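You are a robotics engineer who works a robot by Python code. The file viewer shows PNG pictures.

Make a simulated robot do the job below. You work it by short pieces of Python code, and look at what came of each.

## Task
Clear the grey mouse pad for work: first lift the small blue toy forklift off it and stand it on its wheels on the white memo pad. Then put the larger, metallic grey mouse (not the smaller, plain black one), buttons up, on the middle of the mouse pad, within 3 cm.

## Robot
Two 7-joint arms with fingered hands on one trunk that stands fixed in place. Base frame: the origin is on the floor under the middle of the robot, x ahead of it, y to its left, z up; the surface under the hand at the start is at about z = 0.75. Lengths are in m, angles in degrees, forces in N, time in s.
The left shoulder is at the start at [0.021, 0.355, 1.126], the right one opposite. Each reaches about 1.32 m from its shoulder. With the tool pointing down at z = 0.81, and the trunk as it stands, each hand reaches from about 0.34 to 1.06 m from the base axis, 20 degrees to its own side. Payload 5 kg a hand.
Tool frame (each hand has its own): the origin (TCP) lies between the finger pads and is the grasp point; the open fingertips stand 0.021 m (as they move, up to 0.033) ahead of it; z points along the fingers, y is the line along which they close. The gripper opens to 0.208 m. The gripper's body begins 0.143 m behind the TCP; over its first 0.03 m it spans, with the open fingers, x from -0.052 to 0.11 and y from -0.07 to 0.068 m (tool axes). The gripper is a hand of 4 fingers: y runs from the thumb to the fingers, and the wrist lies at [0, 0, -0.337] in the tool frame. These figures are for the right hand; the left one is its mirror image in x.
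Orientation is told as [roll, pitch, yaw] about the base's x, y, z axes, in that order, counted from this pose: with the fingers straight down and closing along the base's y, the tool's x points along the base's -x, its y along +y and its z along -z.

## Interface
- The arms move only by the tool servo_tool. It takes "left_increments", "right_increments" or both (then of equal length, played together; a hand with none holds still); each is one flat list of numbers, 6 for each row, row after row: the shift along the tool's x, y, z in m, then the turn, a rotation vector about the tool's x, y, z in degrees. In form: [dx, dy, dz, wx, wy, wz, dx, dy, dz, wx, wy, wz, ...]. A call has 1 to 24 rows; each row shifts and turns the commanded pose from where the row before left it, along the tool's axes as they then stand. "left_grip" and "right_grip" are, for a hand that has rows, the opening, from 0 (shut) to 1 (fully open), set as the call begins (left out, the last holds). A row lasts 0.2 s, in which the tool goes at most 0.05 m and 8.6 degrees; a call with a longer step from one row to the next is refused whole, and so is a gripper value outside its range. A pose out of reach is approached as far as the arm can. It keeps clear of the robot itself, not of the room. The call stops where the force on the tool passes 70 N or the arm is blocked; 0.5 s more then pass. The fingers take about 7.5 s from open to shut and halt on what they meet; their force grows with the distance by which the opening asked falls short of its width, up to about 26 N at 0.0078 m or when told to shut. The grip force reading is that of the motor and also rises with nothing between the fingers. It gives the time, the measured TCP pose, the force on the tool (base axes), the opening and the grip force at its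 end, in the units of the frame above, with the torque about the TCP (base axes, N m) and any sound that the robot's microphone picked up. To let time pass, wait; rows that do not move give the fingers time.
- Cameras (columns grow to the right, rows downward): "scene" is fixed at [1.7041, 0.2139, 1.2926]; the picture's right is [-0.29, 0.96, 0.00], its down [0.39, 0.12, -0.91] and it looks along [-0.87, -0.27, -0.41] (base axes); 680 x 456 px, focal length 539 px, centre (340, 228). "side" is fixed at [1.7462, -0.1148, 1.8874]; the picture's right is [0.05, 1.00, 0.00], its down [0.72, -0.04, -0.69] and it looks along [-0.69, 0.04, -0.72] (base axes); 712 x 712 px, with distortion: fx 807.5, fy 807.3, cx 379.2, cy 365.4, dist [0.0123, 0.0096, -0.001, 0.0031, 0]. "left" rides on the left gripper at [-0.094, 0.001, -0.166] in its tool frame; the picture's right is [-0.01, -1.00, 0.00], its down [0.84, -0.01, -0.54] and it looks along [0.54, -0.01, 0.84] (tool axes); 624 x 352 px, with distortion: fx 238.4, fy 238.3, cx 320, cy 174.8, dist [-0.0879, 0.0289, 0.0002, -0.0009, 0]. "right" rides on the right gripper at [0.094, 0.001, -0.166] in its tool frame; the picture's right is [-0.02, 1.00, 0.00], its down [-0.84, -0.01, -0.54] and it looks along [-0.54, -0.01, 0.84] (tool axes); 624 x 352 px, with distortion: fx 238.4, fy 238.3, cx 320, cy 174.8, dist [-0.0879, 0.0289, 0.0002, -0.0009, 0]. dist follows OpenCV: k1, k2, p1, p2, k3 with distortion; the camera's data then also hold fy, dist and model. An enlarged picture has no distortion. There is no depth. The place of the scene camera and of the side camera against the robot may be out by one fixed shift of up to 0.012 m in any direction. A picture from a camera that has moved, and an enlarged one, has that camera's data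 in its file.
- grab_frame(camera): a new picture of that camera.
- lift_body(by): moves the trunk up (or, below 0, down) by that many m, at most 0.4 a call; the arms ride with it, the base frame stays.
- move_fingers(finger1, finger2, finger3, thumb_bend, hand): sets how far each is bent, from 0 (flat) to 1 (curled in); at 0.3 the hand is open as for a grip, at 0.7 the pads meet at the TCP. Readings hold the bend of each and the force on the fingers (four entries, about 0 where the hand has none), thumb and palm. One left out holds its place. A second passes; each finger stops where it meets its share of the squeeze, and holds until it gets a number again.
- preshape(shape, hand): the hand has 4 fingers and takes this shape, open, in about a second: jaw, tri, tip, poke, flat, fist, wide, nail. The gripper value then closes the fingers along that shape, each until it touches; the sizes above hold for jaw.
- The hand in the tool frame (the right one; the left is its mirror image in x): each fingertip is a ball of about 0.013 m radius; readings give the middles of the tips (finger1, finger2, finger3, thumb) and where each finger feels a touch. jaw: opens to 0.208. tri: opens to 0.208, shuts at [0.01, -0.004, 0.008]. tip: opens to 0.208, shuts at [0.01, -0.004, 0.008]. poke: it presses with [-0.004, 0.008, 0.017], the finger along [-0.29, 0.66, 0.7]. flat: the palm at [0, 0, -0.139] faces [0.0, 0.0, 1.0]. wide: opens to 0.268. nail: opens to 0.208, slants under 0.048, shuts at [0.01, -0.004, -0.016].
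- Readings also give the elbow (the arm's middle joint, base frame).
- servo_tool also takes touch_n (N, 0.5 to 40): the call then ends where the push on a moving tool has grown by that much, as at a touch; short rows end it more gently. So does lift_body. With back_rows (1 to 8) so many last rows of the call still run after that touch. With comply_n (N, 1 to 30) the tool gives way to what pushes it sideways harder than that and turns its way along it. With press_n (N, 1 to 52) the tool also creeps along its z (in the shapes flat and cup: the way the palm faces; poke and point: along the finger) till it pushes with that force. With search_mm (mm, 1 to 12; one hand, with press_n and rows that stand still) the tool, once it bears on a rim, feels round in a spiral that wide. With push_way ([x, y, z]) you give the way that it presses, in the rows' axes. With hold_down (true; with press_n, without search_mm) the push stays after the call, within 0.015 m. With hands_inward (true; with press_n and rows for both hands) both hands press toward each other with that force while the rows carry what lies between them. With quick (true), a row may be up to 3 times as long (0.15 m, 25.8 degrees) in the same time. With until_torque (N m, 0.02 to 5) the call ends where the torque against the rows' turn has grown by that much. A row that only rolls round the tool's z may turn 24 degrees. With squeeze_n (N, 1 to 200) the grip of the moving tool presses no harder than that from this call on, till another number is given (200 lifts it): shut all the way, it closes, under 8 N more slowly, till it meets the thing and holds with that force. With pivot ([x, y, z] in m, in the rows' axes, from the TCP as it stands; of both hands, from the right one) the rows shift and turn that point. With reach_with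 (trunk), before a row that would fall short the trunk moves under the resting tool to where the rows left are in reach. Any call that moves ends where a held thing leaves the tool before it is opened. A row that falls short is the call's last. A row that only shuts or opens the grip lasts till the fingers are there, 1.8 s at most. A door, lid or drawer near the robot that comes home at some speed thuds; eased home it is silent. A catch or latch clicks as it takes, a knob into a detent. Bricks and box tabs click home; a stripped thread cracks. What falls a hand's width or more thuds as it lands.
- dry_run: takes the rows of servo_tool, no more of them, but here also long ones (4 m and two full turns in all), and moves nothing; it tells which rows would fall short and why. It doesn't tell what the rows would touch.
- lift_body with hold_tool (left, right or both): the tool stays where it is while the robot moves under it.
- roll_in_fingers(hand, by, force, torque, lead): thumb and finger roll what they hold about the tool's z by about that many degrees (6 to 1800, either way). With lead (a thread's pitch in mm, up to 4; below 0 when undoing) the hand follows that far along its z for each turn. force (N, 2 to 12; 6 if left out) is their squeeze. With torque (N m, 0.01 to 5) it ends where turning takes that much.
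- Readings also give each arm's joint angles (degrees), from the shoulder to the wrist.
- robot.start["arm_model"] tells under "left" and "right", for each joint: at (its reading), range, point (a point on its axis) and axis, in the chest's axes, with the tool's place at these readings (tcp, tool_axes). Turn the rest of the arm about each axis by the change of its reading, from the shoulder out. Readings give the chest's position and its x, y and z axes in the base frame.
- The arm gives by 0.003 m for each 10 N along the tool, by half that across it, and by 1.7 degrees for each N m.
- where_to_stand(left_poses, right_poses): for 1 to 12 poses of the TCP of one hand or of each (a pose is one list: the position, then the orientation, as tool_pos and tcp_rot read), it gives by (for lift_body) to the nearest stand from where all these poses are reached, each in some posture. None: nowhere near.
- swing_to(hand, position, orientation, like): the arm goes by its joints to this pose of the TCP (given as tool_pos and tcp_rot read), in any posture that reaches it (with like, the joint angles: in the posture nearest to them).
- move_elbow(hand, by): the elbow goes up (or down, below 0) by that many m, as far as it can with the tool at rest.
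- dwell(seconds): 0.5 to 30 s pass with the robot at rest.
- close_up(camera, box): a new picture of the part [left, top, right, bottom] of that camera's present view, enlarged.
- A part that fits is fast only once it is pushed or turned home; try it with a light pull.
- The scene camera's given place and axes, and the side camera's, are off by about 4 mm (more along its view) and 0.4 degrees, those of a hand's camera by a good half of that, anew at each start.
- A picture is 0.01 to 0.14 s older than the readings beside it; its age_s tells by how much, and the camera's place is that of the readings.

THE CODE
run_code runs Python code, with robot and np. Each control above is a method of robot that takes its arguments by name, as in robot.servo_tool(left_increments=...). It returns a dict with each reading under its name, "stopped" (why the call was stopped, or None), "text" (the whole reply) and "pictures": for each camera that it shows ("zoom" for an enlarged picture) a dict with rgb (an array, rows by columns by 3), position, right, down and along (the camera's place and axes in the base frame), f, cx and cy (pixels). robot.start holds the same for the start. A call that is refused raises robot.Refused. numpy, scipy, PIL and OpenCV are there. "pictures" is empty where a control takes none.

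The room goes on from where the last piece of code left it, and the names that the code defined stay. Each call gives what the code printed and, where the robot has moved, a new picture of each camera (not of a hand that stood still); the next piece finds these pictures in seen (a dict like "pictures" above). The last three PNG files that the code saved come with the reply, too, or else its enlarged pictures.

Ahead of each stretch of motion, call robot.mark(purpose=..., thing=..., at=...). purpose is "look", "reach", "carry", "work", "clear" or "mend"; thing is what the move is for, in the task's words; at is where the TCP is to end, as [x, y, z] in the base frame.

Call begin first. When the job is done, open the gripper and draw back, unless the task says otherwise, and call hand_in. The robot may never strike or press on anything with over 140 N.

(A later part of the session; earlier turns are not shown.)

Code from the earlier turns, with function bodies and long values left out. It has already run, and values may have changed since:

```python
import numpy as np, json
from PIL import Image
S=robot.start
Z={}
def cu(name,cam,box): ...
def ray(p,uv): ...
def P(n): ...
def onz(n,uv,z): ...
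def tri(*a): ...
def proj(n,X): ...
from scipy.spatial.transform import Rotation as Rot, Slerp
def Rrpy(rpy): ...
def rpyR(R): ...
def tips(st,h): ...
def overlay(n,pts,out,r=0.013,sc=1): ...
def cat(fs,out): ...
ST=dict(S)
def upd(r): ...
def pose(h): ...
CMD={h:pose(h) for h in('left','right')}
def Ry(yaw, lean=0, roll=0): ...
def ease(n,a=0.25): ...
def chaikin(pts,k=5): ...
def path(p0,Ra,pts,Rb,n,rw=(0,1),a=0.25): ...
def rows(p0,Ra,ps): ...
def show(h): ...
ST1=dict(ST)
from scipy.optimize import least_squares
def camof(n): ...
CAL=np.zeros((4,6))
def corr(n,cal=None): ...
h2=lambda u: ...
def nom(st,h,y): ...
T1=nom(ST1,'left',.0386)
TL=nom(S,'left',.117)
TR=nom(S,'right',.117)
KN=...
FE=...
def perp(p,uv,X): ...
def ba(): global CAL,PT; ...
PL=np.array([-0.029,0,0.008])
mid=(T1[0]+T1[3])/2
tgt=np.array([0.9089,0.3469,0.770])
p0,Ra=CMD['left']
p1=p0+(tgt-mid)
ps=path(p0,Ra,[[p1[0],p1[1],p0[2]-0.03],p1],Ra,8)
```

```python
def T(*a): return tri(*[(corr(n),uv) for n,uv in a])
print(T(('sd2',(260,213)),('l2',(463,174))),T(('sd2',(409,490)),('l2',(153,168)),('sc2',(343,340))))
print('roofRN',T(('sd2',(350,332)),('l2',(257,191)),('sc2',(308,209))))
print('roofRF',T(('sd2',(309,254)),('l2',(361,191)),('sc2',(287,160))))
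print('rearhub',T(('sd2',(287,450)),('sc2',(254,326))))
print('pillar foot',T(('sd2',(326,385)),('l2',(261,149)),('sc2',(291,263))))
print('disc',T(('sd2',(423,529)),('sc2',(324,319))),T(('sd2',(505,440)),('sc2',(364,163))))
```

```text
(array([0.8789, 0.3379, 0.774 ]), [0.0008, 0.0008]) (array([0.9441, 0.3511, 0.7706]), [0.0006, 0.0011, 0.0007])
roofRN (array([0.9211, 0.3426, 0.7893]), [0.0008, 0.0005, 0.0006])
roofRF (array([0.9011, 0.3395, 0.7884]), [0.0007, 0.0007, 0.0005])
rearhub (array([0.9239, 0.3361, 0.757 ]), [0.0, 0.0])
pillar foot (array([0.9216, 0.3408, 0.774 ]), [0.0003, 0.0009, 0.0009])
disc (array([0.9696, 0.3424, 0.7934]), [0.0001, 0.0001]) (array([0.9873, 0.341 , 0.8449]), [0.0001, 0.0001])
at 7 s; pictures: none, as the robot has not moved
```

```python
def line(h,d,n,R=None):
    p0,Ra=CMD[h];return [(p0+np.array(d)*(i+1)/n,Ra) for i in range(n)]
robot.mark(purpose="reach",thing="small blue toy forklift",at=[0.9034,0.3743,0.774])
ps=line('left',[-0.0002,0.001,-0.006],5)
r=upd(robot.servo_tool(left_increments=rows(*CMD['left'],ps),touch_n=2.5));print(r['text'])
CMD['left']=ps[-1] if r['stopped'] is None else (pose('left')[0],CMD['left'][1])
if abs(ST['left_force'][2])<3:
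    r=upd(robot.servo_tool(left_increments=[0]*6,left_grip=0.0,squeeze_n=10));print(r['text'])
cu('sc3','scene',[525,305,605,370]);cu('sd3','side',[585,415,665,495]);cu('l3','left',[260,70,385,200])
```

```text
max step 0.0012 0.0
time: 8.7
left_tool_pos: [0.9042, 0.3731, 0.7774]
left_tcp_rot: [0.2, 3.9, -80.0]
left_force: [0.2, -0.5, 0.6]
left_wrist_torque: [-0.01, -0.05, -0.02]
left_opening: 0.0423
left_finger_force: 0.2
left_shape: jaw
left_bend: [0.62, 0.62, 0.62, 0.62]
left_finger forces: [0.8, 0.1, 0.0, 0.0, 0.0, 0.1]
left_fingertips: [[-0.0288, 0.0336, 0.0081], [0.0292, 0.0328, 0.0082], [0.0294, -0.0326, 0.0082], [-0.029, -0.0334, 0.0074]]
left_touch: [[-0.0364, 0.0321, 0.0226], -, -, -]
left_joint angles: [92.2, 28.3, -95.7, 59.9, -89.1, 89.3, -138.5]
left_elbow: [0.4857, 0.5646, 1.1362]
right_tool_pos: [0.7487, -0.2162, 1.022]
right_tcp_rot: [-0.1, 0.0, 6.3]
right_force: [-0.4, 0.5, 0.6]
right_wrist_torque: [0.02, -0.01, 0.01]
right_opening: 0.2083
right_finger_force: 0.0
right_shape: jaw
right_bend: [0.3, 0.3, 0.3, 0.3]
right_finger forces: [0.0, 0.1, 0.1, 0.0, 0.0, 0.1]
right_fingertips: [[0.0295, 0.1161, 0.0088], [-0.0289, 0.1155, 0.01], [-0.0294, -0.1161, 0.008], [0.0289, -0.1171, 0.0076]]
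right_joint angles: [96.1, 28.2, -71.7, 84.4, -86.6, 111.4, 141.4]
right_elbow: [0.4841, -0.5637, 1.1845]
left joints allow a turn about the tool's z of: [30.0, -310.0]
trunk travel left (down, up): [-0.504, 0.117]
chest position: [0.0021, -0.0006, 1.1265]
chest axes: [[1.0, 0.0, -0.0044], [0.0, 1.0, 0.0], [0.0044, 0.0, 1.0]]
stopped in row 5 (left hand): the force on the tool changed by as much as was asked; the commanded pose now lies on the row's line, as far along as the tool got
time: 10.8
left_tool_pos: [0.9043, 0.373, 0.7774]
left_tcp_rot: [0.2, 3.9, -80.0]
left_force: [-0.4, -0.5, -0.4]
left_mean force: [-0.2, 0.03, 0.51]
left_wrist_torque: [0.0, 0.0, -0.01]
left_opening: 0.0128
left_finger_force: 10.3
left_shape: jaw
left_bend: [0.66, 0.71, 0.71, 0.66]
left_finger forces: [8.8, 0.0, 0.0, 0.1, 8.9, 0.0]
left_fingertips: [[-0.029, 0.0224, 0.0074], [0.0287, 0.0098, 0.0072], [0.0289, -0.0103, 0.0072], [-0.0288, -0.0225, 0.0073]]
left_touch: [[-0.0303, 0.0117, 0.0081], -, -, [-0.0286, -0.0122, 0.0081]]
left_joint angles: [92.2, 28.3, -95.7, 59.9, -89.1, 89.3, -138.5]
left_elbow: [0.4857, 0.5646, 1.1362]
right_tool_pos: [0.7488, -0.2162, 1.022]
right_tcp_rot: [-0.1, 0.0, 6.3]
right_force: [-0.6, 0.3, 1.2]
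right_mean force: [0.05, -0.02, 0.16]
right_wrist_torque: [0.03, -0.03, 0.01]
right_opening: 0.2083
right_finger_force: 0.1
right_shape: jaw
right_bend: [0.3, 0.3, 0.3, 0.3]
right_finger forces: [0.0, 0.0, 0.0, 0.0, 0.0, 0.0]
right_fingertips: [[0.0295, 0.1161, 0.0088], [-0.0289, 0.1155, 0.01], [-0.0294, -0.1161, 0.008], [0.0289, -0.1171, 0.0076]]
right_joint angles: [96.1, 28.2, -71.7, 84.4, -86.6, 111.4, 141.4]
right_elbow: [0.4841, -0.5637, 1.1845]
left joints allow a turn about the tool's z of: [30.0, -310.0]
trunk travel left (down, up): [-0.504, 0.117]
chest position: [0.0021, -0.0006, 1.1265]
chest axes: [[1.0, 0.0, -0.0045], [0.0, 1.0, 0.0], [0.0045, 0.0, 1.0]]
sc3 (456, 680, 3) {'position': array([1.7041, 0.2139, 1.2926]), 'right': array([-0.2927,  0.9562,  0.    ]), 'down': array([ 0.3942,  0.1207, -0.911 ]), 'along': array([-0.8711, -0.2667, -0.4123]), 'f': 3782.9, 'cx': -1238.5, 'cy': -540.2, 'age_s': 0.115}
sd3 (712, 712, 3) {'position': array([ 1.7462, -0.1148,  1.8874]), 'right': array([0.0524, 0.9986, 0.    ]), 'down': array([ 0.7218, -0.0379, -0.6911]), 'along': array([-0.6901,  0.0362, -0.7228]), 'f': 7196.3, 'cx': -1825.0, 'cy': -441.3, 'age_s': 0.099}
l3 (350, 624, 3) {'position': array([0.923 , 0.2701, 0.9382]), 'right': array([-0.9822, -0.1879, -0.0026]), 'down': array([-0.1526,  0.7891,  0.595 ]), 'along': array([-0.1098,  0.5848, -0.8037]), 'f': 629.1, 'cx': 304.7, 'cy': 283.2, 'age_s': 0.022}
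at 11 s; pictures: scene, left, side, sc3.png, sd3.png, l3.png
```

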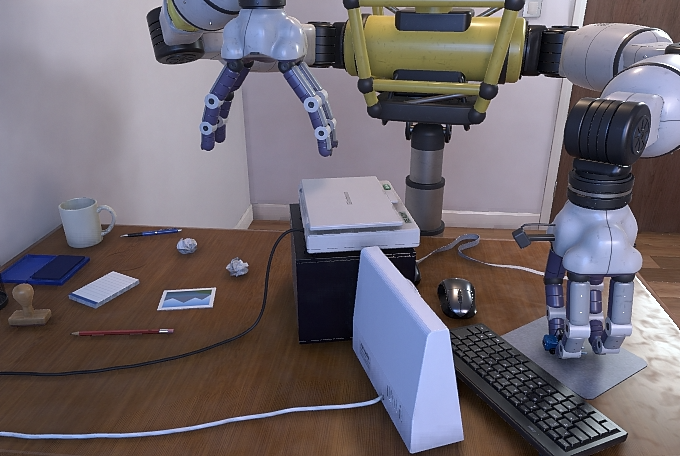

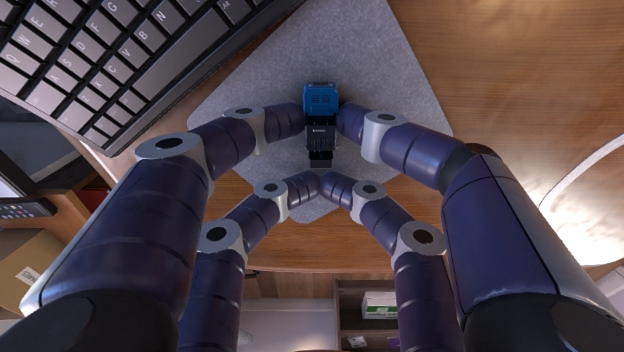

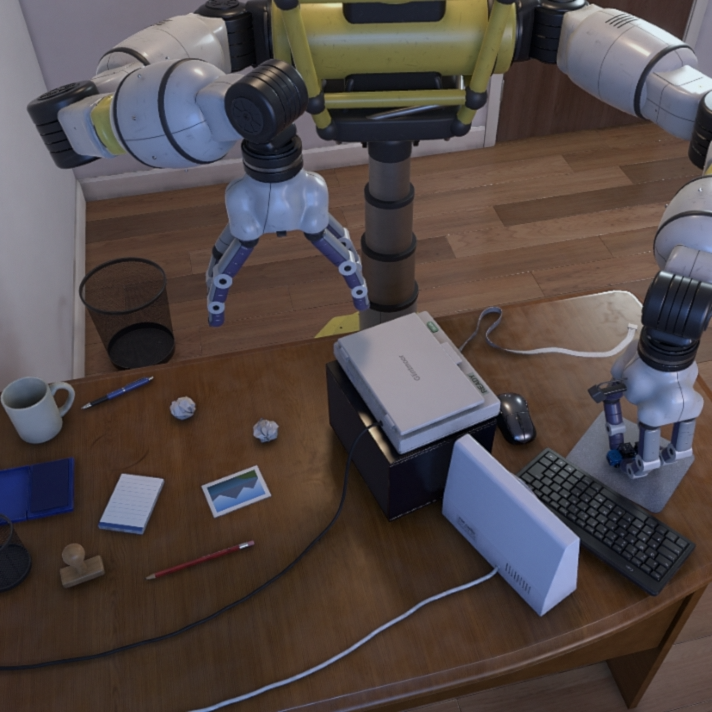

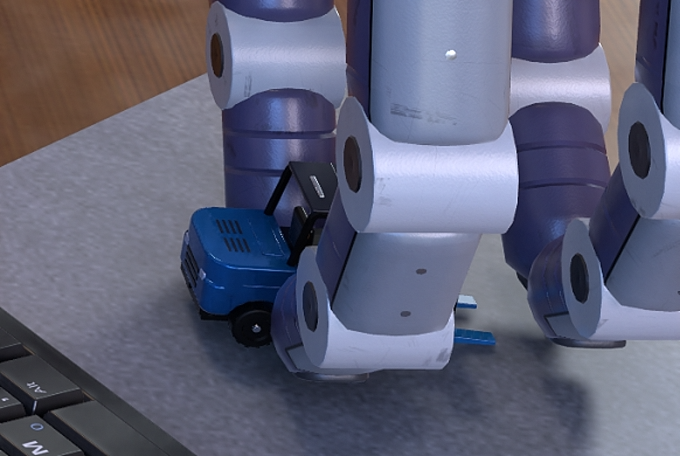

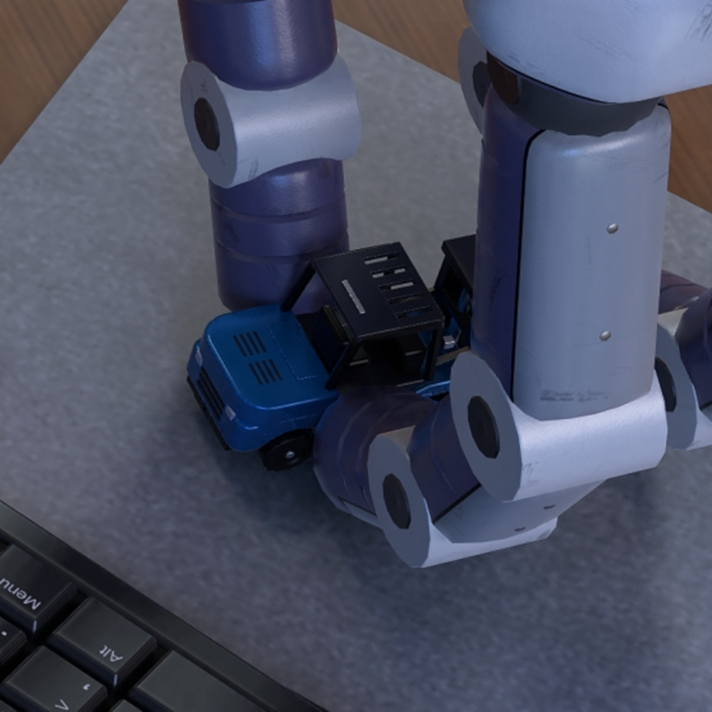

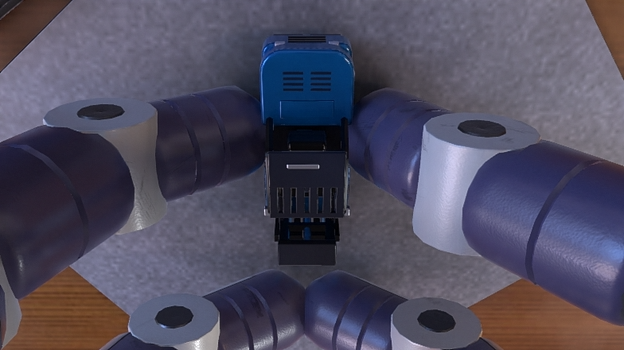

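```python
CMD['left']=(np.array([0.9038,0.3737,0.7774]),CMD['left'][1])
M=np.array([0.608,-0.07,0.765])
RLm=Ry(10,-4);pLm=M-RLm@PL
p0,Ra=CMD['left']
psL=path(p0,Ra,[p0+[0,0,0.06],p0+[-0.06,-0.02,0.11],[0.61,0.24,0.89],pLm+[0,0.02,0.10],pLm+[0,0,0.02]],RLm,24,rw=(0.05,0.8),a=0.2)
rl=rows(p0,Ra,psL)
RRm=Ry(10,15)
q0,Rq=CMD['right']
psR=path(q0,Rq,[[0.655,-0.30,0.92]],RRm,24)
rr=rows(q0,Rq,psR)
for p,R in psL:print(p,rpyR(R)[2].round(0))
print(robot.dry_run(left_increments=rl,right_increments=rr)['text'])
```

```text
max step 0.0365 6.02
max step 0.0086 0.82
[0.9038 0.3737 0.7842] -80.0
[0.9037 0.3737 0.7986] -80.0
[0.9019 0.3731 0.8204] -79.0
[0.8894 0.3689 0.8466] -74.0
[0.8634 0.3598 0.8691] -68.0
[0.8313 0.3461 0.8797] -62.0
[0.7984 0.3311 0.8848] -56.0
[0.7655 0.3155 0.8875] -50.0
[0.7326 0.2996 0.8886] -44.0
[0.7006 0.2821 0.8889] -38.0
[0.6716 0.26   0.8888] -32.0
[0.6468 0.2333 0.8882] -26.0
[0.6268 0.2027 0.8873] -20.0
[0.6119 0.1695 0.8861] -14.0
[0.6017 0.1344 0.8845] -8.0
[0.5957 0.0985 0.8828] -2.0
[0.592  0.0622 0.8805] 4.0
[0.5884 0.0261 0.8765] 10.0
[ 0.5849 -0.0096  0.8699] 10.0
[ 0.5818 -0.0429  0.8572] 10.0
[ 0.5803 -0.0627  0.836 ] 10.0
[ 0.5801 -0.0698  0.8153] 10.0
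[ 0.5801 -0.0733  0.8015] 10.0
[ 0.5801 -0.0749  0.795 ] 10.0
every row is in reach
left fingertips at the last pose, as now bent (base frame): [[0.604, -0.047, 0.784], [0.549, -0.069, 0.788], [0.552, -0.089, 0.789], [0.611, -0.091, 0.784]]
right fingertips at the last pose, as now bent (base frame): [[0.609, -0.189, 0.904], [0.664, -0.179, 0.919], [0.704, -0.408, 0.918], [0.649, -0.418, 0.904]]
at 11 s; pictures: scene, side
```

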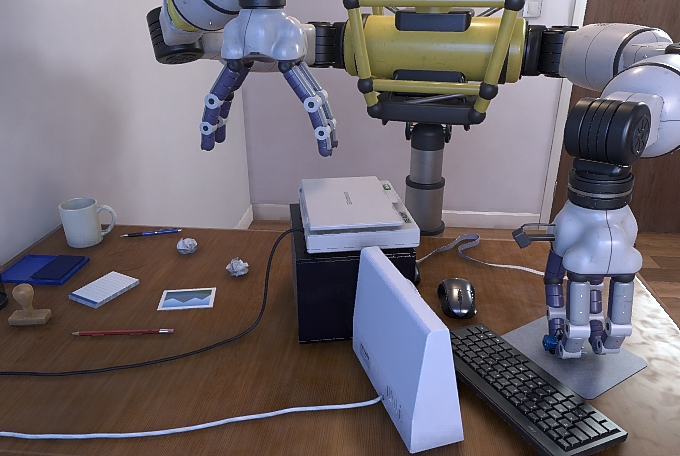

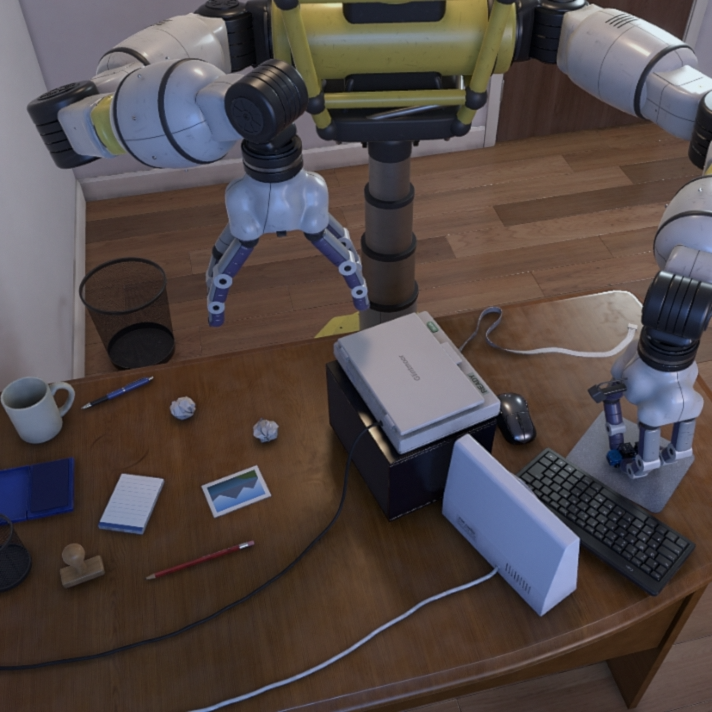

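```python
robot.mark(purpose="carry",thing="small blue toy forklift",at=[0.580,-0.075,0.775])
r=upd(robot.servo_tool(left_increments=rl,right_increments=rr,right_grip=0.28))
if r['stopped'] is None: CMD['left']=psL[-1];CMD['right']=psR[-1]
print(r['text'])
cu('l4','left',[260,70,385,200]);cu('sd_pad2','side',[545,385,705,545]);cu('sc_pad2','scene',[480,295,660,415])
```

```text
time: 16.1
left_tool_pos: [0.5788, -0.0749, 0.7947]
left_tcp_rot: [-0.1, 4.0, 10.1]
left_force: [-0.6, -0.5, -0.4]
left_wrist_torque: [0.02, 0.01, -0.01]
left_opening: 0.0113
left_finger_force: 4.6
left_shape: jaw
left_bend: [0.67, 0.71, 0.71, 0.67]
left_finger forces: [6.8, 0.0, 0.0, 0.0, 3.9, 0.0]
left_fingertips: [[-0.0288, 0.0213, 0.0085], [0.0287, 0.0113, 0.0069], [0.029, -0.0106, 0.008], [-0.0298, -0.0209, 0.0078]]
left_touch: [[-0.031, 0.0132, 0.0076], -, -, [-0.0315, -0.01, 0.0097]]
left_joint angles: [96.9, 8.3, -97.1, 94.4, -79.7, 83.1, 4.9]
left_elbow: [0.5287, 0.3915, 1.1806]
right_tool_pos: [0.6549, -0.2996, 0.9199]
right_tcp_rot: [0.2, -14.8, 9.6]
right_force: [0.9, -1.4, 0.0]
right_wrist_torque: [0.0, -0.01, 0.03]
right_opening: 0.0572
right_finger_force: 0.1
right_shape: jaw
right_bend: [0.59, 0.59, 0.59, 0.59]
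right_finger forces: [0.0, 0.0, 0.0, 0.1, 0.0, 0.0]
right_fingertips: [[0.0287, 0.0408, 0.0077], [-0.0292, 0.0413, 0.0081], [-0.0289, -0.0409, 0.0085], [0.0294, -0.0414, 0.0093]]
right_joint angles: [96.9, 51.7, -83.2, 118.9, -93.0, 90.4, 147.6]
right_elbow: [0.3627, -0.7314, 1.1707]
left joints allow a turn about the tool's z of: [170.0, -170.0]
right joints allow a turn about the tool's z of: [20.0, -320.0]
trunk travel left (down, up): [-0.504, 0.117]
chest position: [0.0021, -0.0007, 1.1266]
chest axes: [[1.0, 0.0, -0.0044], [0.0, 1.0, 0.0001], [0.0044, -0.0001, 1.0]]
l4 (350, 624, 3) {'position': array([ 0.682 , -0.0556,  0.9538]), 'right': array([ 0.1886, -0.982 , -0.0008]), 'down': array([-0.7873, -0.1517,  0.5976]), 'along': array([-0.587 , -0.1121, -0.8018]), 'f': 629.1, 'cx': 304.7, 'cy': 283.2, 'age_s': 0.029}
sd_pad2 (712, 712, 3) {'position': array([ 1.7462, -0.1148,  1.8874]), 'right': array([0.0524, 0.9986, 0.    ]), 'down': array([ 0.7218, -0.0379, -0.6911]), 'along': array([-0.6901,  0.0362, -0.7228]), 'f': 3600.1, 'cx': -734.4, 'cy': -87.6, 'age_s': 0.107}
sc_pad2 (456, 680, 3) {'position': array([1.7041, 0.2139, 1.2926]), 'right': array([-0.2927,  0.9562,  0.    ]), 'down': array([ 0.3942,  0.1207, -0.911 ]), 'along': array([-0.8711, -0.2667, -0.4123]), 'f': 2037.1, 'cx': -528.9, 'cy': -251.8, 'age_s': 0.123}
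at 16 s; pictures: scene, right, left, side, l4.png, sd_pad2.png, sc_pad2.png
```

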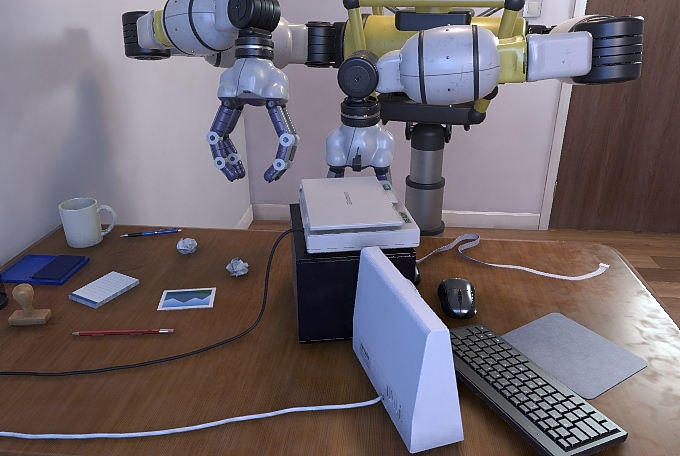

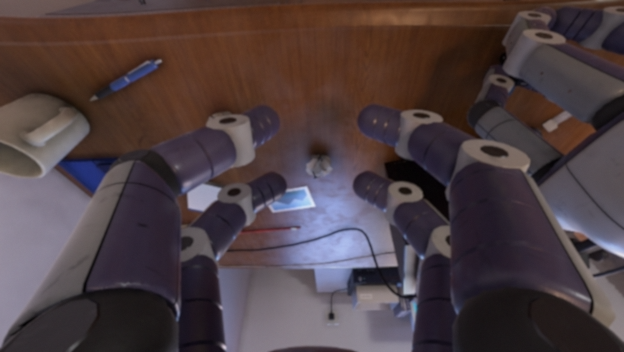

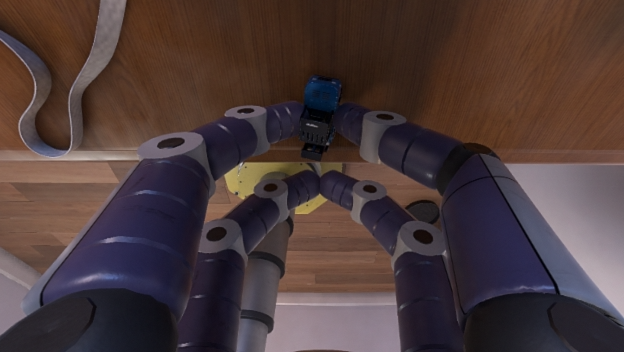

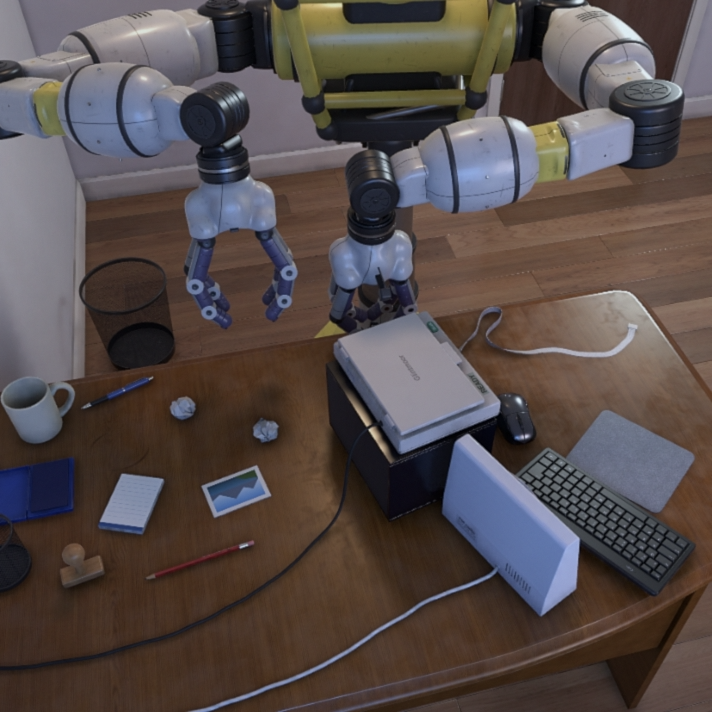

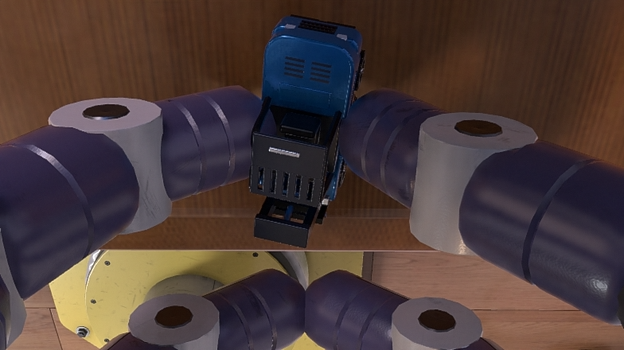

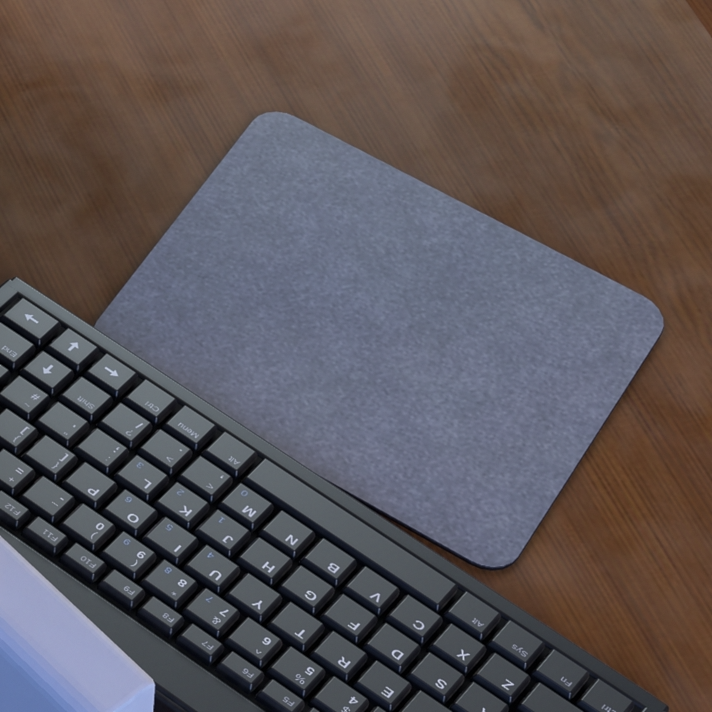

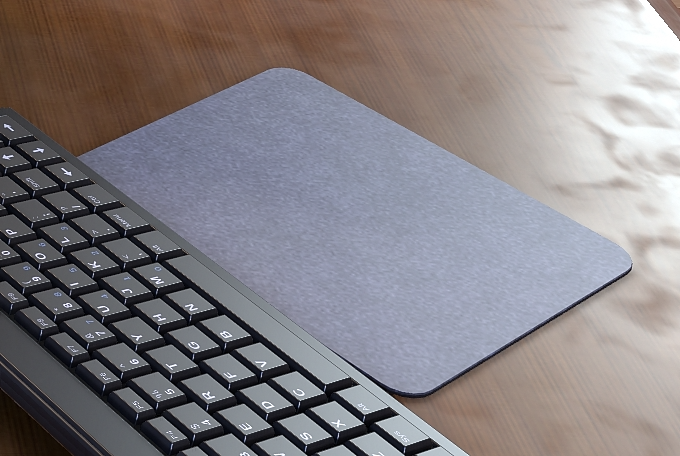

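```python
cu('l5','left',[285,70,355,168])
Image.open('l5.png').point(lambda v:min(255,int(255*(v/255)**0.6))).crop((190,0,430,350)).resize((720,1050),Image.LANCZOS).save('o1.png')
Image.open('l2.png').point(lambda v:min(255,int(255*(v/255)**0.6))).crop((190,0,430,350)).resize((720,1050),Image.LANCZOS).save('o2.png')
cu('r5','right',[470,0,624,120]);cu('sd5','side',[320,270,420,350])
Image.open('r5.png').point(lambda v:min(255,int(255*(v/255)**0.7))).resize((1248,700),Image.LANCZOS).save('b.png')
cat(['o1.png','o2.png'],'a.png')
```

```text
l5 (350, 624, 3) {'position': array([ 0.682 , -0.0556,  0.9538]), 'right': array([ 0.1886, -0.982 , -0.0008]), 'down': array([-0.7873, -0.1517,  0.5976]), 'along': array([-0.587 , -0.1121, -0.8018]), 'f': 834.8, 'cx': 311.6, 'cy': 373.9, 'age_s': 0.029}
r5 (350, 624, 3) {'position': array([ 0.5231, -0.3194,  1.0554]), 'right': array([-0.1547,  0.9879,  0.0101]), 'down': array([0.6702, 0.0974, 0.7357]), 'along': array([ 0.7259,  0.1206, -0.6772]), 'f': 637.9, 'cx': -290.7, 'cy': 502.4, 'age_s': 0.046}
sd5 (712, 712, 3) {'position': array([ 1.7462, -0.1148,  1.8874]), 'right': array([0.0524, 0.9986, 0.    ]), 'down': array([ 0.7218, -0.0379, -0.6911]), 'along': array([-0.6901,  0.0362, -0.7228]), 'f': 5747.2, 'cx': 421.5, 'cy': 750.2, 'age_s': 0.107}
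at 16 s; pictures: sd5.png, b.png, a.png
```

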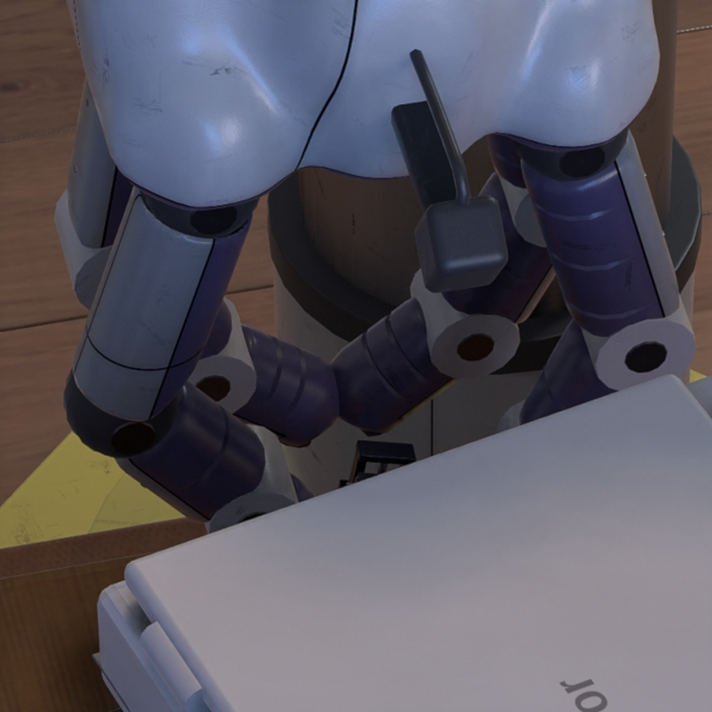

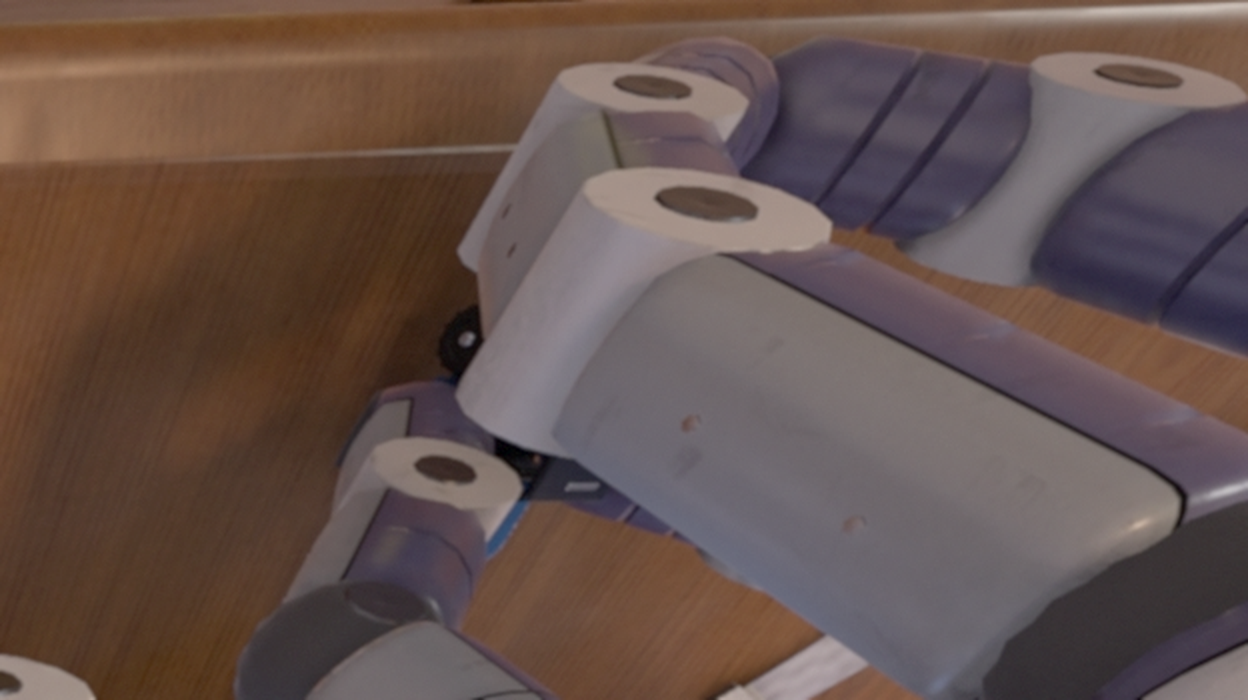

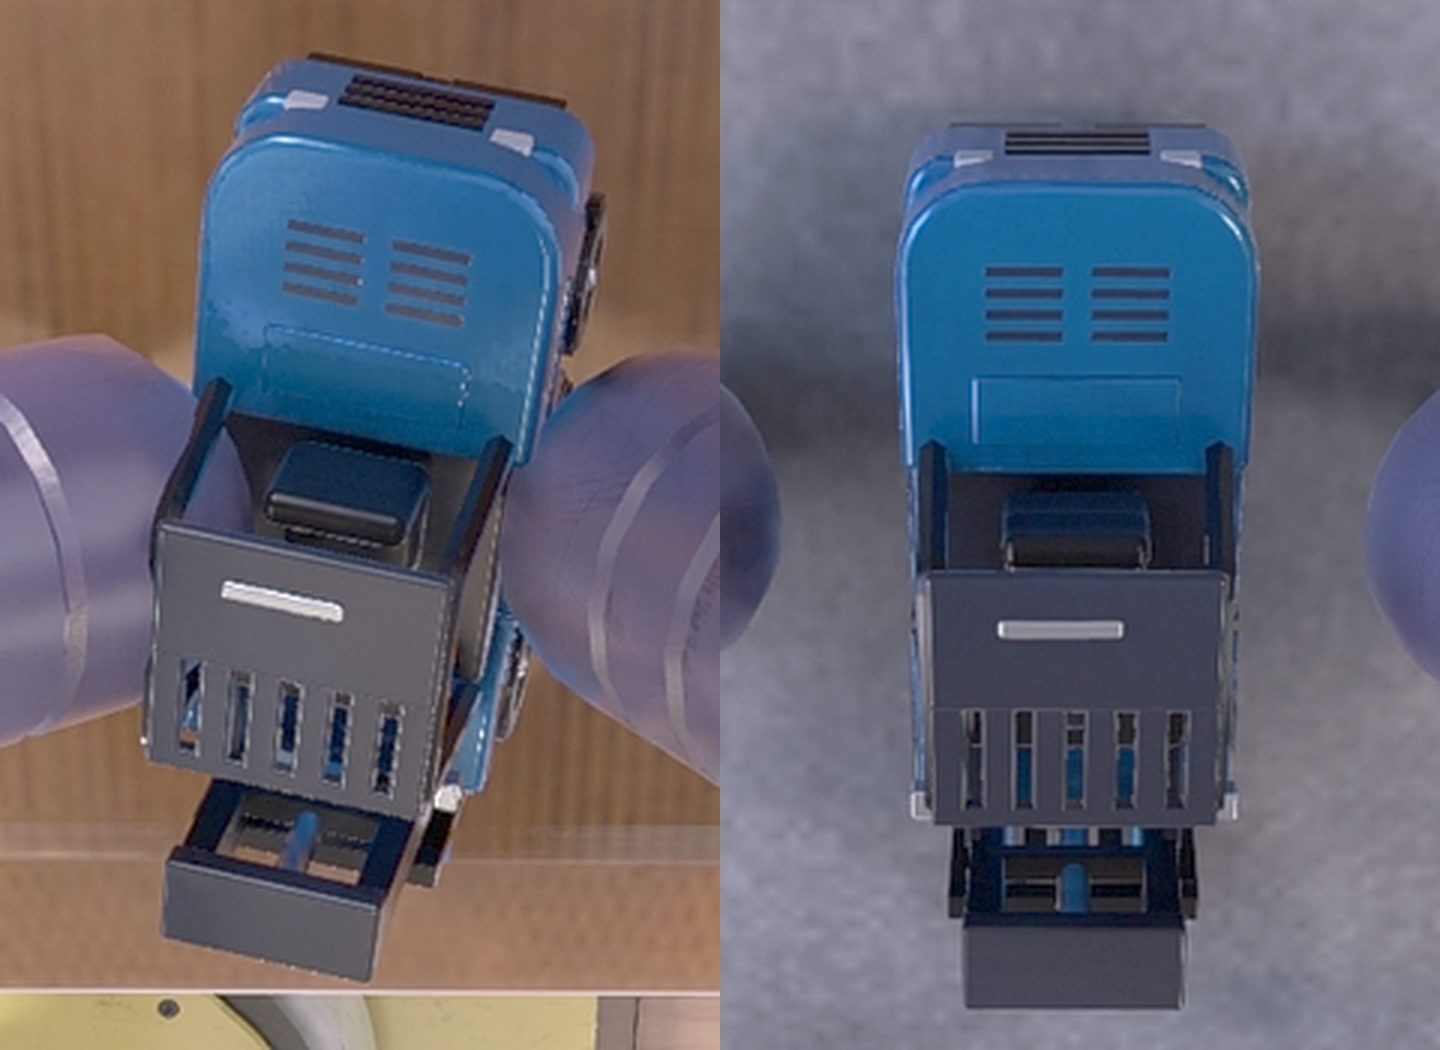

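```python
c2=lambda u:((u[0]-720)/3+190,u[1]/3);c5=lambda u:(u[0]/3+190,u[1]/3)
data={'roofRL':((922,575),.789,(157,521)),'roofRR':((1230,576),.789,(456,580)),'roofFL':((930,823),.789,(146,757)),'roofFR':((1218,825),.789,(420,818)),
'mastFL':((965,1008),.789,(163,935)),'mastFR':((1182,1008),.789,(370,980)),'mastRL':((963,916),.789,(166,858)),'mastRR':((1185,916),.789,(380,903)),
'gTL':((985,272),.7745,(289,224)),'gTR':((1170,272),.7745,(470,259)),'gBL':((986,337),.7745,(282,286)),'gBR':((1168,337),.7745,(463,322)),
'lampL':((972,158),.7683,(305,100)),'lampR':((1182,158),.7683,(513,142)),'bumpL':((950,124),.758,(310,54)),'bumpR':((1205,125),.758,(566,102))}
W={k:onz(corr('l2'),c2(v[0]),v[1]) for k,v in data.items()}
O=np.mean([W[k] for k in W if k.startswith('roof')],0);O[2]=0.7522
u=(W['mastFL']+W['mastFR']-W['gTL']-W['gTR']);u[2]=0;u/=np.linalg.norm(u);A=np.c_[u,np.cross([0,0,1],u),[0,0,1]]
MOD={k:A.T@(v-O) for k,v in W.items()}
for k in MOD:print(k,MOD[k])
MOD['fhubR']=np.array([0.0139,0.0127,0.0074]);MOD['fhubL']=np.array([0.0139,-0.0127,0.0074])
MOD['rhubR']=np.array([-0.0172,0.0127,0.0061]);MOD['rhubL']=np.array([-0.0172,-0.0127,0.0061])
MOD['forkL']=np.array([0.0372,-0.0083,0.003]);MOD['forkR']=np.array([0.0372,0.0083,0.003])
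def fit(obs,p0,yaw0):
    Rb=Rot.from_euler('z',yaw0,degrees=True).as_matrix()
    def res(x):
        R=Rb@Rot.from_rotvec(x[3:]).as_matrix()
        return np.concatenate([perp(corr(n),uv,x[:3]+R@MOD[k])[0]*w for n,uv,k,w in obs])
    s=least_squares(res,np.r_[p0,0,0,0],x_scale=[.01]*3+[.3]*3,ftol=1e-12,gtol=1e-14)
    R=Rb@Rot.from_rotvec(s.x[3:]).as_matrix()
    print('pos',s.x[:3],'rpy',Rot.from_matrix(R).as_euler('xyz',degrees=True),'rms',np.sqrt(np.mean(s.fun**2)*3))
    return s.x[:3],R
obs=[('l5',c5(v[2]),k,1) for k,v in data.items()]
fit(obs,[0.6,-0.07,0.77],190)
pf,Rf=fit(obs+[('r5',h2((466,341)),'fhubR',.2),('sd5',(357,441),'mastFR',.3),('sd5',(413,444),'mastFL',.3)],[0.6,-0.07,0.77],190)
WH=np.array([[.0139,.012,0],[.0139,-.012,0],[-.0172,.012,0],[-.0172,-.012,0],[.037,.008,.002],[.037,-.008,.002]])
print(pf+WH@Rf.T)
print('tips in forklift frame',(tips(ST,'left')-pf)@Rf)
print('tips',tips(ST,'left'))
print('edge',onz(corr('l5'),c5((600,855)),.75),onz(corr('l5'),c5((600,990)),.75))
```

```text
roofRL [-0.0093 -0.01    0.0368]
roofRR [-0.0093  0.01    0.0368]
roofFL [ 0.0093 -0.01    0.0368]
roofFR [0.0093 0.01   0.0368]
mastFL [ 0.0249 -0.0079  0.0368]
mastFR [0.0248 0.008  0.0368]
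mastRL [ 0.0169 -0.0079  0.0368]
mastRR [0.0168 0.008  0.0368]
gTL [-0.0243 -0.0061  0.0223]
gTR [-0.0243  0.0062  0.0223]
gBL [-0.0199 -0.0061  0.0223]
gBR [-0.02    0.0062  0.0223]
lampL [-0.0299 -0.007   0.0161]
lampR [-0.0299  0.007   0.0161]
bumpL [-0.0294 -0.0089  0.0058]
bumpR [-0.0293  0.009   0.0058]
pos [ 0.6049 -0.0711  0.7616] rpy [  11.8119    5.7322 -175.0775] rms 0.0002026920214967935
pos [ 0.6049 -0.0712  0.7611] rpy [  11.8234    5.9561 -174.9878] rms 0.00036874226706621997
[[ 0.5919 -0.0841  0.7621]
 [ 0.5903 -0.0606  0.7572]
 [ 0.6227 -0.0814  0.7654]
 [ 0.6211 -0.0579  0.7605]
 [ 0.5685 -0.0818  0.7609]
 [ 0.5674 -0.0662  0.7576]]
tips in forklift frame [[-0.0022 -0.0171  0.027 ]
 [ 0.053  -0.      0.0351]
 [ 0.0515  0.0211  0.0295]
 [-0.0071  0.024   0.0186]]
tips [[ 0.6028 -0.049   0.7842]
 [ 0.5482 -0.0689  0.7898]
 [ 0.5516 -0.0905  0.7888]
 [ 0.6112 -0.0904  0.7849]]
edge [ 0.5644 -0.0979  0.75  ] [ 0.5499 -0.1016  0.75  ]
at 16 s; pictures: none, as the robot has not moved
```

```python
up=Rf[:,2];ax=np.cross(up,[0,0,1]);ang=np.arcsin(np.linalg.norm(ax));ax/=np.linalg.norm(ax)
Q=Rot.from_rotvec(ax*ang*0.8).as_matrix()
p0,Ra=CMD['left']
low=(WH@(Q@Rf).T)[:,2].min()
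pf2=np.array([pf[0]+0.008,pf[1],0.7525-low])
p1=pf2+Q@(p0-pf);R1=Q@Ra
print(p1,rpyR(R1),'wrist',p1-0.337*R1[:,2],'cam',p1+R1@[-0.11,0,-0.15])
ps=path(p0,Ra,[p1],R1,5,a=0.2)
ps+=[(p1+[0,0,-0.001*(i+1)],R1) for i in range(7)]
rl=rows(p0,Ra,ps)
d=robot.dry_run(left_increments=rl)['text'];print(d)
if d.startswith('every row'):
    robot.mark(purpose="carry",thing="small blue toy forklift",at=[float(v) for v in p1+[0,0,-0.003]])
    r=upd(robot.servo_tool(left_increments=rl,touch_n=2.0));show('left')
    CMD['left']=ps[-1] if r['stopped'] is None else pose('left')
    cu('l6','left',[285,70,355,168])
    def g(n,out,box=(190,0,430,350)): Image.open(n+'.png').point(lambda v:min(255,int(255*(v/255)**0.6))).crop(box).resize(((box[2]-box[0])*3,(box[3]-box[1])*3),Image.LANCZOS).save(out)
    g('l6','a.png')
```

```text
[ 0.5914 -0.0804  0.7884] [ 9.9328  7.7769 11.0221] wrist [ 0.6466 -0.1288  1.1173] cam [ 0.7229 -0.0811  0.9199]
max step 0.0034 2.55
every row is in reach
left fingertips at the last pose, as now bent (base frame): [[0.614, -0.053, 0.772], [0.559, -0.073, 0.778], [0.563, -0.095, 0.775], [0.621, -0.093, 0.765]]
stopped stopped in row 6 (left hand): the force on the tool changed by as much as was asked; the commanded pose now lies on the row's line, as far along as the tool got t 17.7
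  left_tool_pos [0.5901, -0.0792, 0.7897]
  left_tcp_rot [9.3, 7.6, 11.2]
  left_force [0.9, -0.3, 0.3]
  left_wrist_torque [0.01, 0.03, -0.01]
  left_opening 0.0113
  left_finger_force 7.5
  left_shape jaw
  left_bend [0.68, 0.71, 0.71, 0.67]
  left_finger forces [5.4, 0.0, 0.0, 0.0, 4.7, 0.0]
  left_fingertips [[-0.0289, 0.0187, 0.0069], [0.0289, 0.0101, 0.0076], [0.0291, -0.0103, 0.0074], [-0.0292, -0.0191, 0.0072]]
  left_joint angles [96.6, 1.3, -98.7, 82.6, -74.8, 91.5, 0.5]
  left_elbow [0.5283, 0.3298, 1.1761]
  left joints allow a turn about the tool's z of [170.0, -180.0]
  left_touch [[-0.0303, 0.0116, 0.0068], None, None, [-0.032, -0.0105, 0.0068]]
  left_mean force [-0.2, 0.03, 0.51]
l6 (350, 624, 3) {'position': array([ 0.7078, -0.082 ,  0.94  ]), 'right': array([ 0.1845, -0.9693, -0.1622]), 'down': array([-0.7312, -0.2456,  0.6364]), 'along': array([-0.6568,  0.0013, -0.7541]), 'f': 834.8, 'cx': 311.6, 'cy': 373.9, 'age_s': 0.032}
at 18 s; pictures: scene, left, side, l6.png, a.png
```

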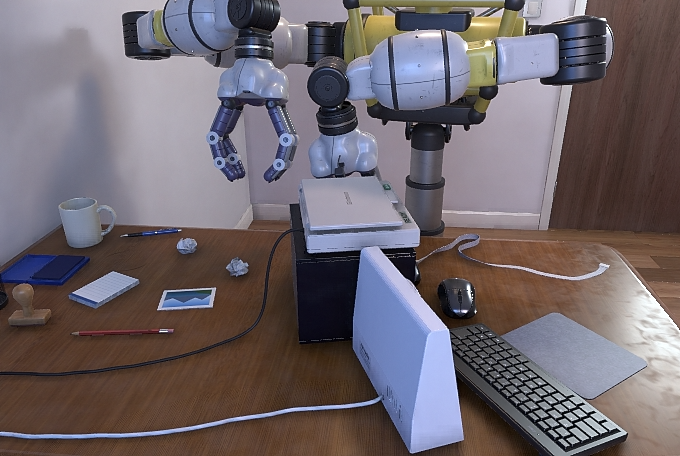

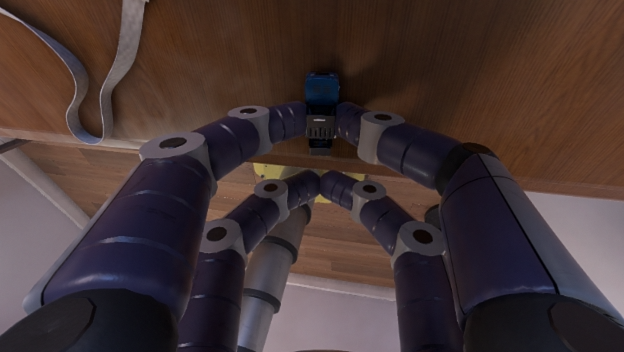

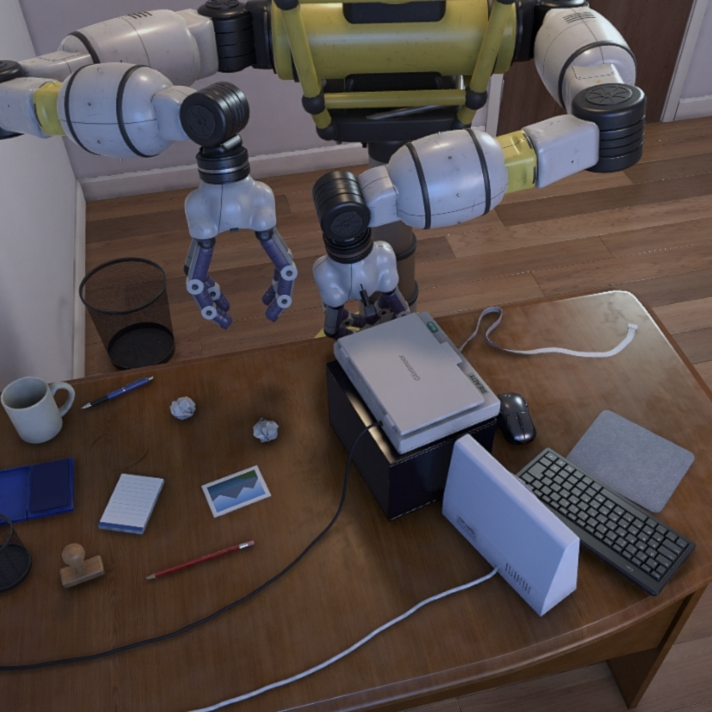

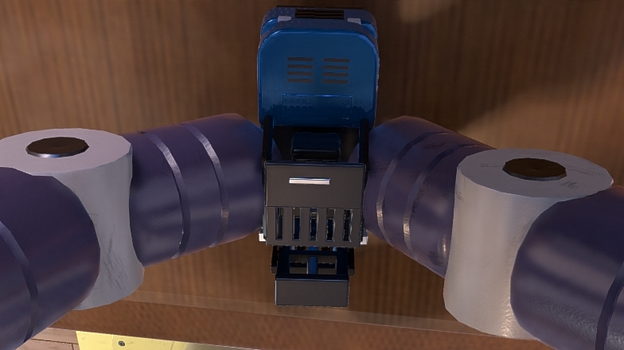

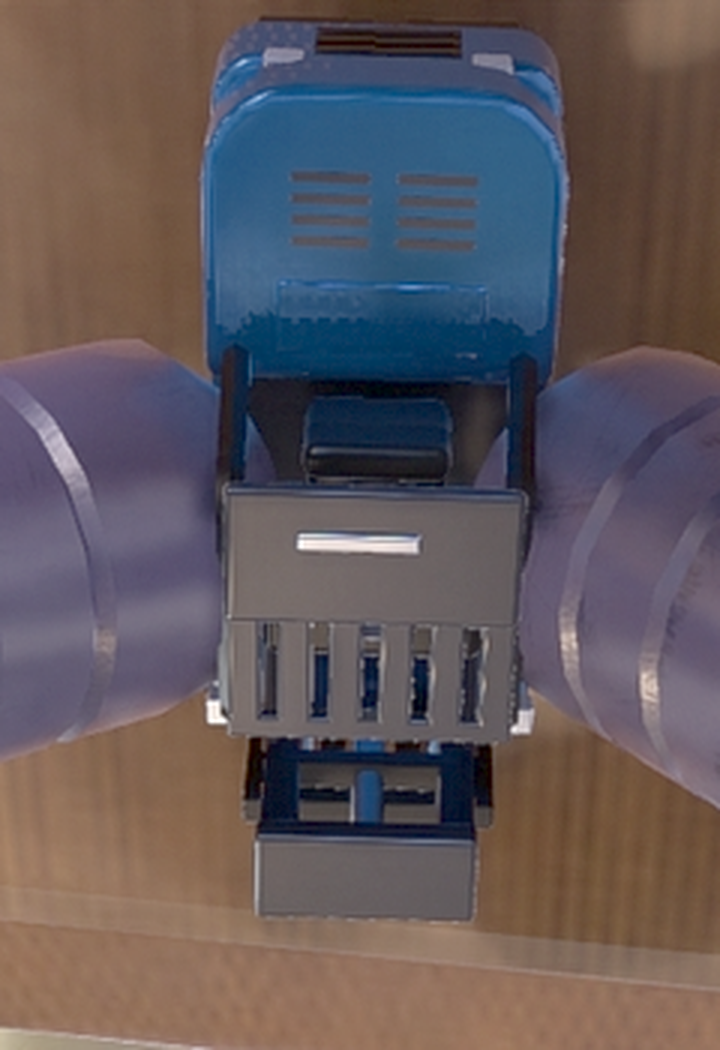

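```python
d6={'roofRL':(223,490),'roofRR':(527,495),'roofFL':(228,735),'roofFR':(511,741),'mastFL':(256,915),'mastFR':(473,919),'mastRL':(256,836),'mastRR':(476,839),
'gTL':(289,177),'gTR':(479,181),'gBL':(290,241),'gBR':(475,245),'lampL':(283,57),'lampR':(493,62),'bumpL':(261,17),'bumpR':(518,22)}
pf,Rf=fit([('l6',c5(v),k,1) for k,v in d6.items()],[0.6,-0.07,0.75],190)
print(pf+WH@Rf.T)
print('tips in forklift frame',(tips(ST,'left')-pf)@Rf)
print('tips',tips(ST,'left'))
```

```text
pos [ 0.6156 -0.0669  0.7525] rpy [  -8.4187    0.1782 -170.3638] rms 0.0002543350056112005
[[ 0.6039 -0.0809  0.7507]
 [ 0.5999 -0.0575  0.7542]
 [ 0.6346 -0.0757  0.7508]
 [ 0.6306 -0.0523  0.7543]
 [ 0.5805 -0.0812  0.7532]
 [ 0.5779 -0.0656  0.7555]]
tips in forklift frame [[-0.0005 -0.0167  0.0275]
 [ 0.0568 -0.0077  0.0347]
 [ 0.0569  0.0127  0.0346]
 [-0.0009  0.0211  0.0266]]
tips [[ 0.6139 -0.0545  0.7821]
 [ 0.5591 -0.0739  0.7877]
 [ 0.5624 -0.0938  0.7847]
 [ 0.6206 -0.0912  0.7757]]
at 18 s; pictures: none, as the robot has not moved
```

```python
up=Rf[:,2];ax=np.cross(up,[0,0,1]);ang=np.arcsin(np.linalg.norm(ax));ax/=np.linalg.norm(ax)
piv=pf+Rf@[0,0.012,0]
p0,Ra=CMD['left'];ps=[]
for s in ease(4,0.2):
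    Q=Rot.from_rotvec(ax*ang*s).as_matrix();ps.append((piv+Q@(p0-piv)+[0,0,-0.001*s],Q@Ra))
robot.mark(purpose="carry",thing="small blue toy forklift",at=[float(v) for v in ps[-1][0]])
r=upd(robot.servo_tool(left_increments=rows(p0,Ra,ps),touch_n=4.0));show('left')
CMD['left']=ps[-1] if r['stopped'] is None else pose('left')
cu('l7','left',[285,70,355,168]);g('l7','a.png')
```

```text
max step 0.0018 2.53
stopped stopped in row 4 (left hand): the force on the tool changed by as much as was asked; the commanded pose now lies on the row's line, as far along as the tool got t 19.7
  left_tool_pos [0.5906, -0.0726, 0.7878]
  left_tcp_rot [2.0, 7.9, 10.1]
  left_force [-0.1, 0.9, 0.6]
  left_wrist_torque [-0.02, -0.03, -0.02]
  left_opening 0.0101
  left_finger_force 10.3
  left_shape jaw
  left_bend [0.68, 0.71, 0.71, 0.67]
  left_finger forces [7.9, 0.0, 0.0, 0.0, 7.5, 0.0]
  left_fingertips [[-0.0289, 0.0187, 0.0069], [0.0289, 0.0101, 0.0076], [0.0291, -0.0103, 0.0074], [-0.0288, -0.0177, 0.0075]]
  left_joint angles [95.5, 6.9, -96.8, 88.7, -76.7, 85.9, 0.4]
  left_elbow [0.5305, 0.3802, 1.1676]
  left joints allow a turn about the tool's z of [170.0, -190.0]
  left_touch [[-0.0309, 0.011, 0.0064], None, None, [-0.03, -0.01, 0.0084]]
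  left_mean force [-0.2, 0.03, 0.51]
l7 (350, 624, 3) {'position': array([ 0.7057, -0.0577,  0.9403]), 'right': array([ 0.185 , -0.9821, -0.0367]), 'down': array([-0.7448, -0.1644,  0.6467]), 'along': array([-0.6412, -0.0923, -0.7619]), 'f': 834.8, 'cx': 311.6, 'cy': 373.9, 'age_s': 0.022}
at 20 s; pictures: scene, left, side, l7.png, a.png
```

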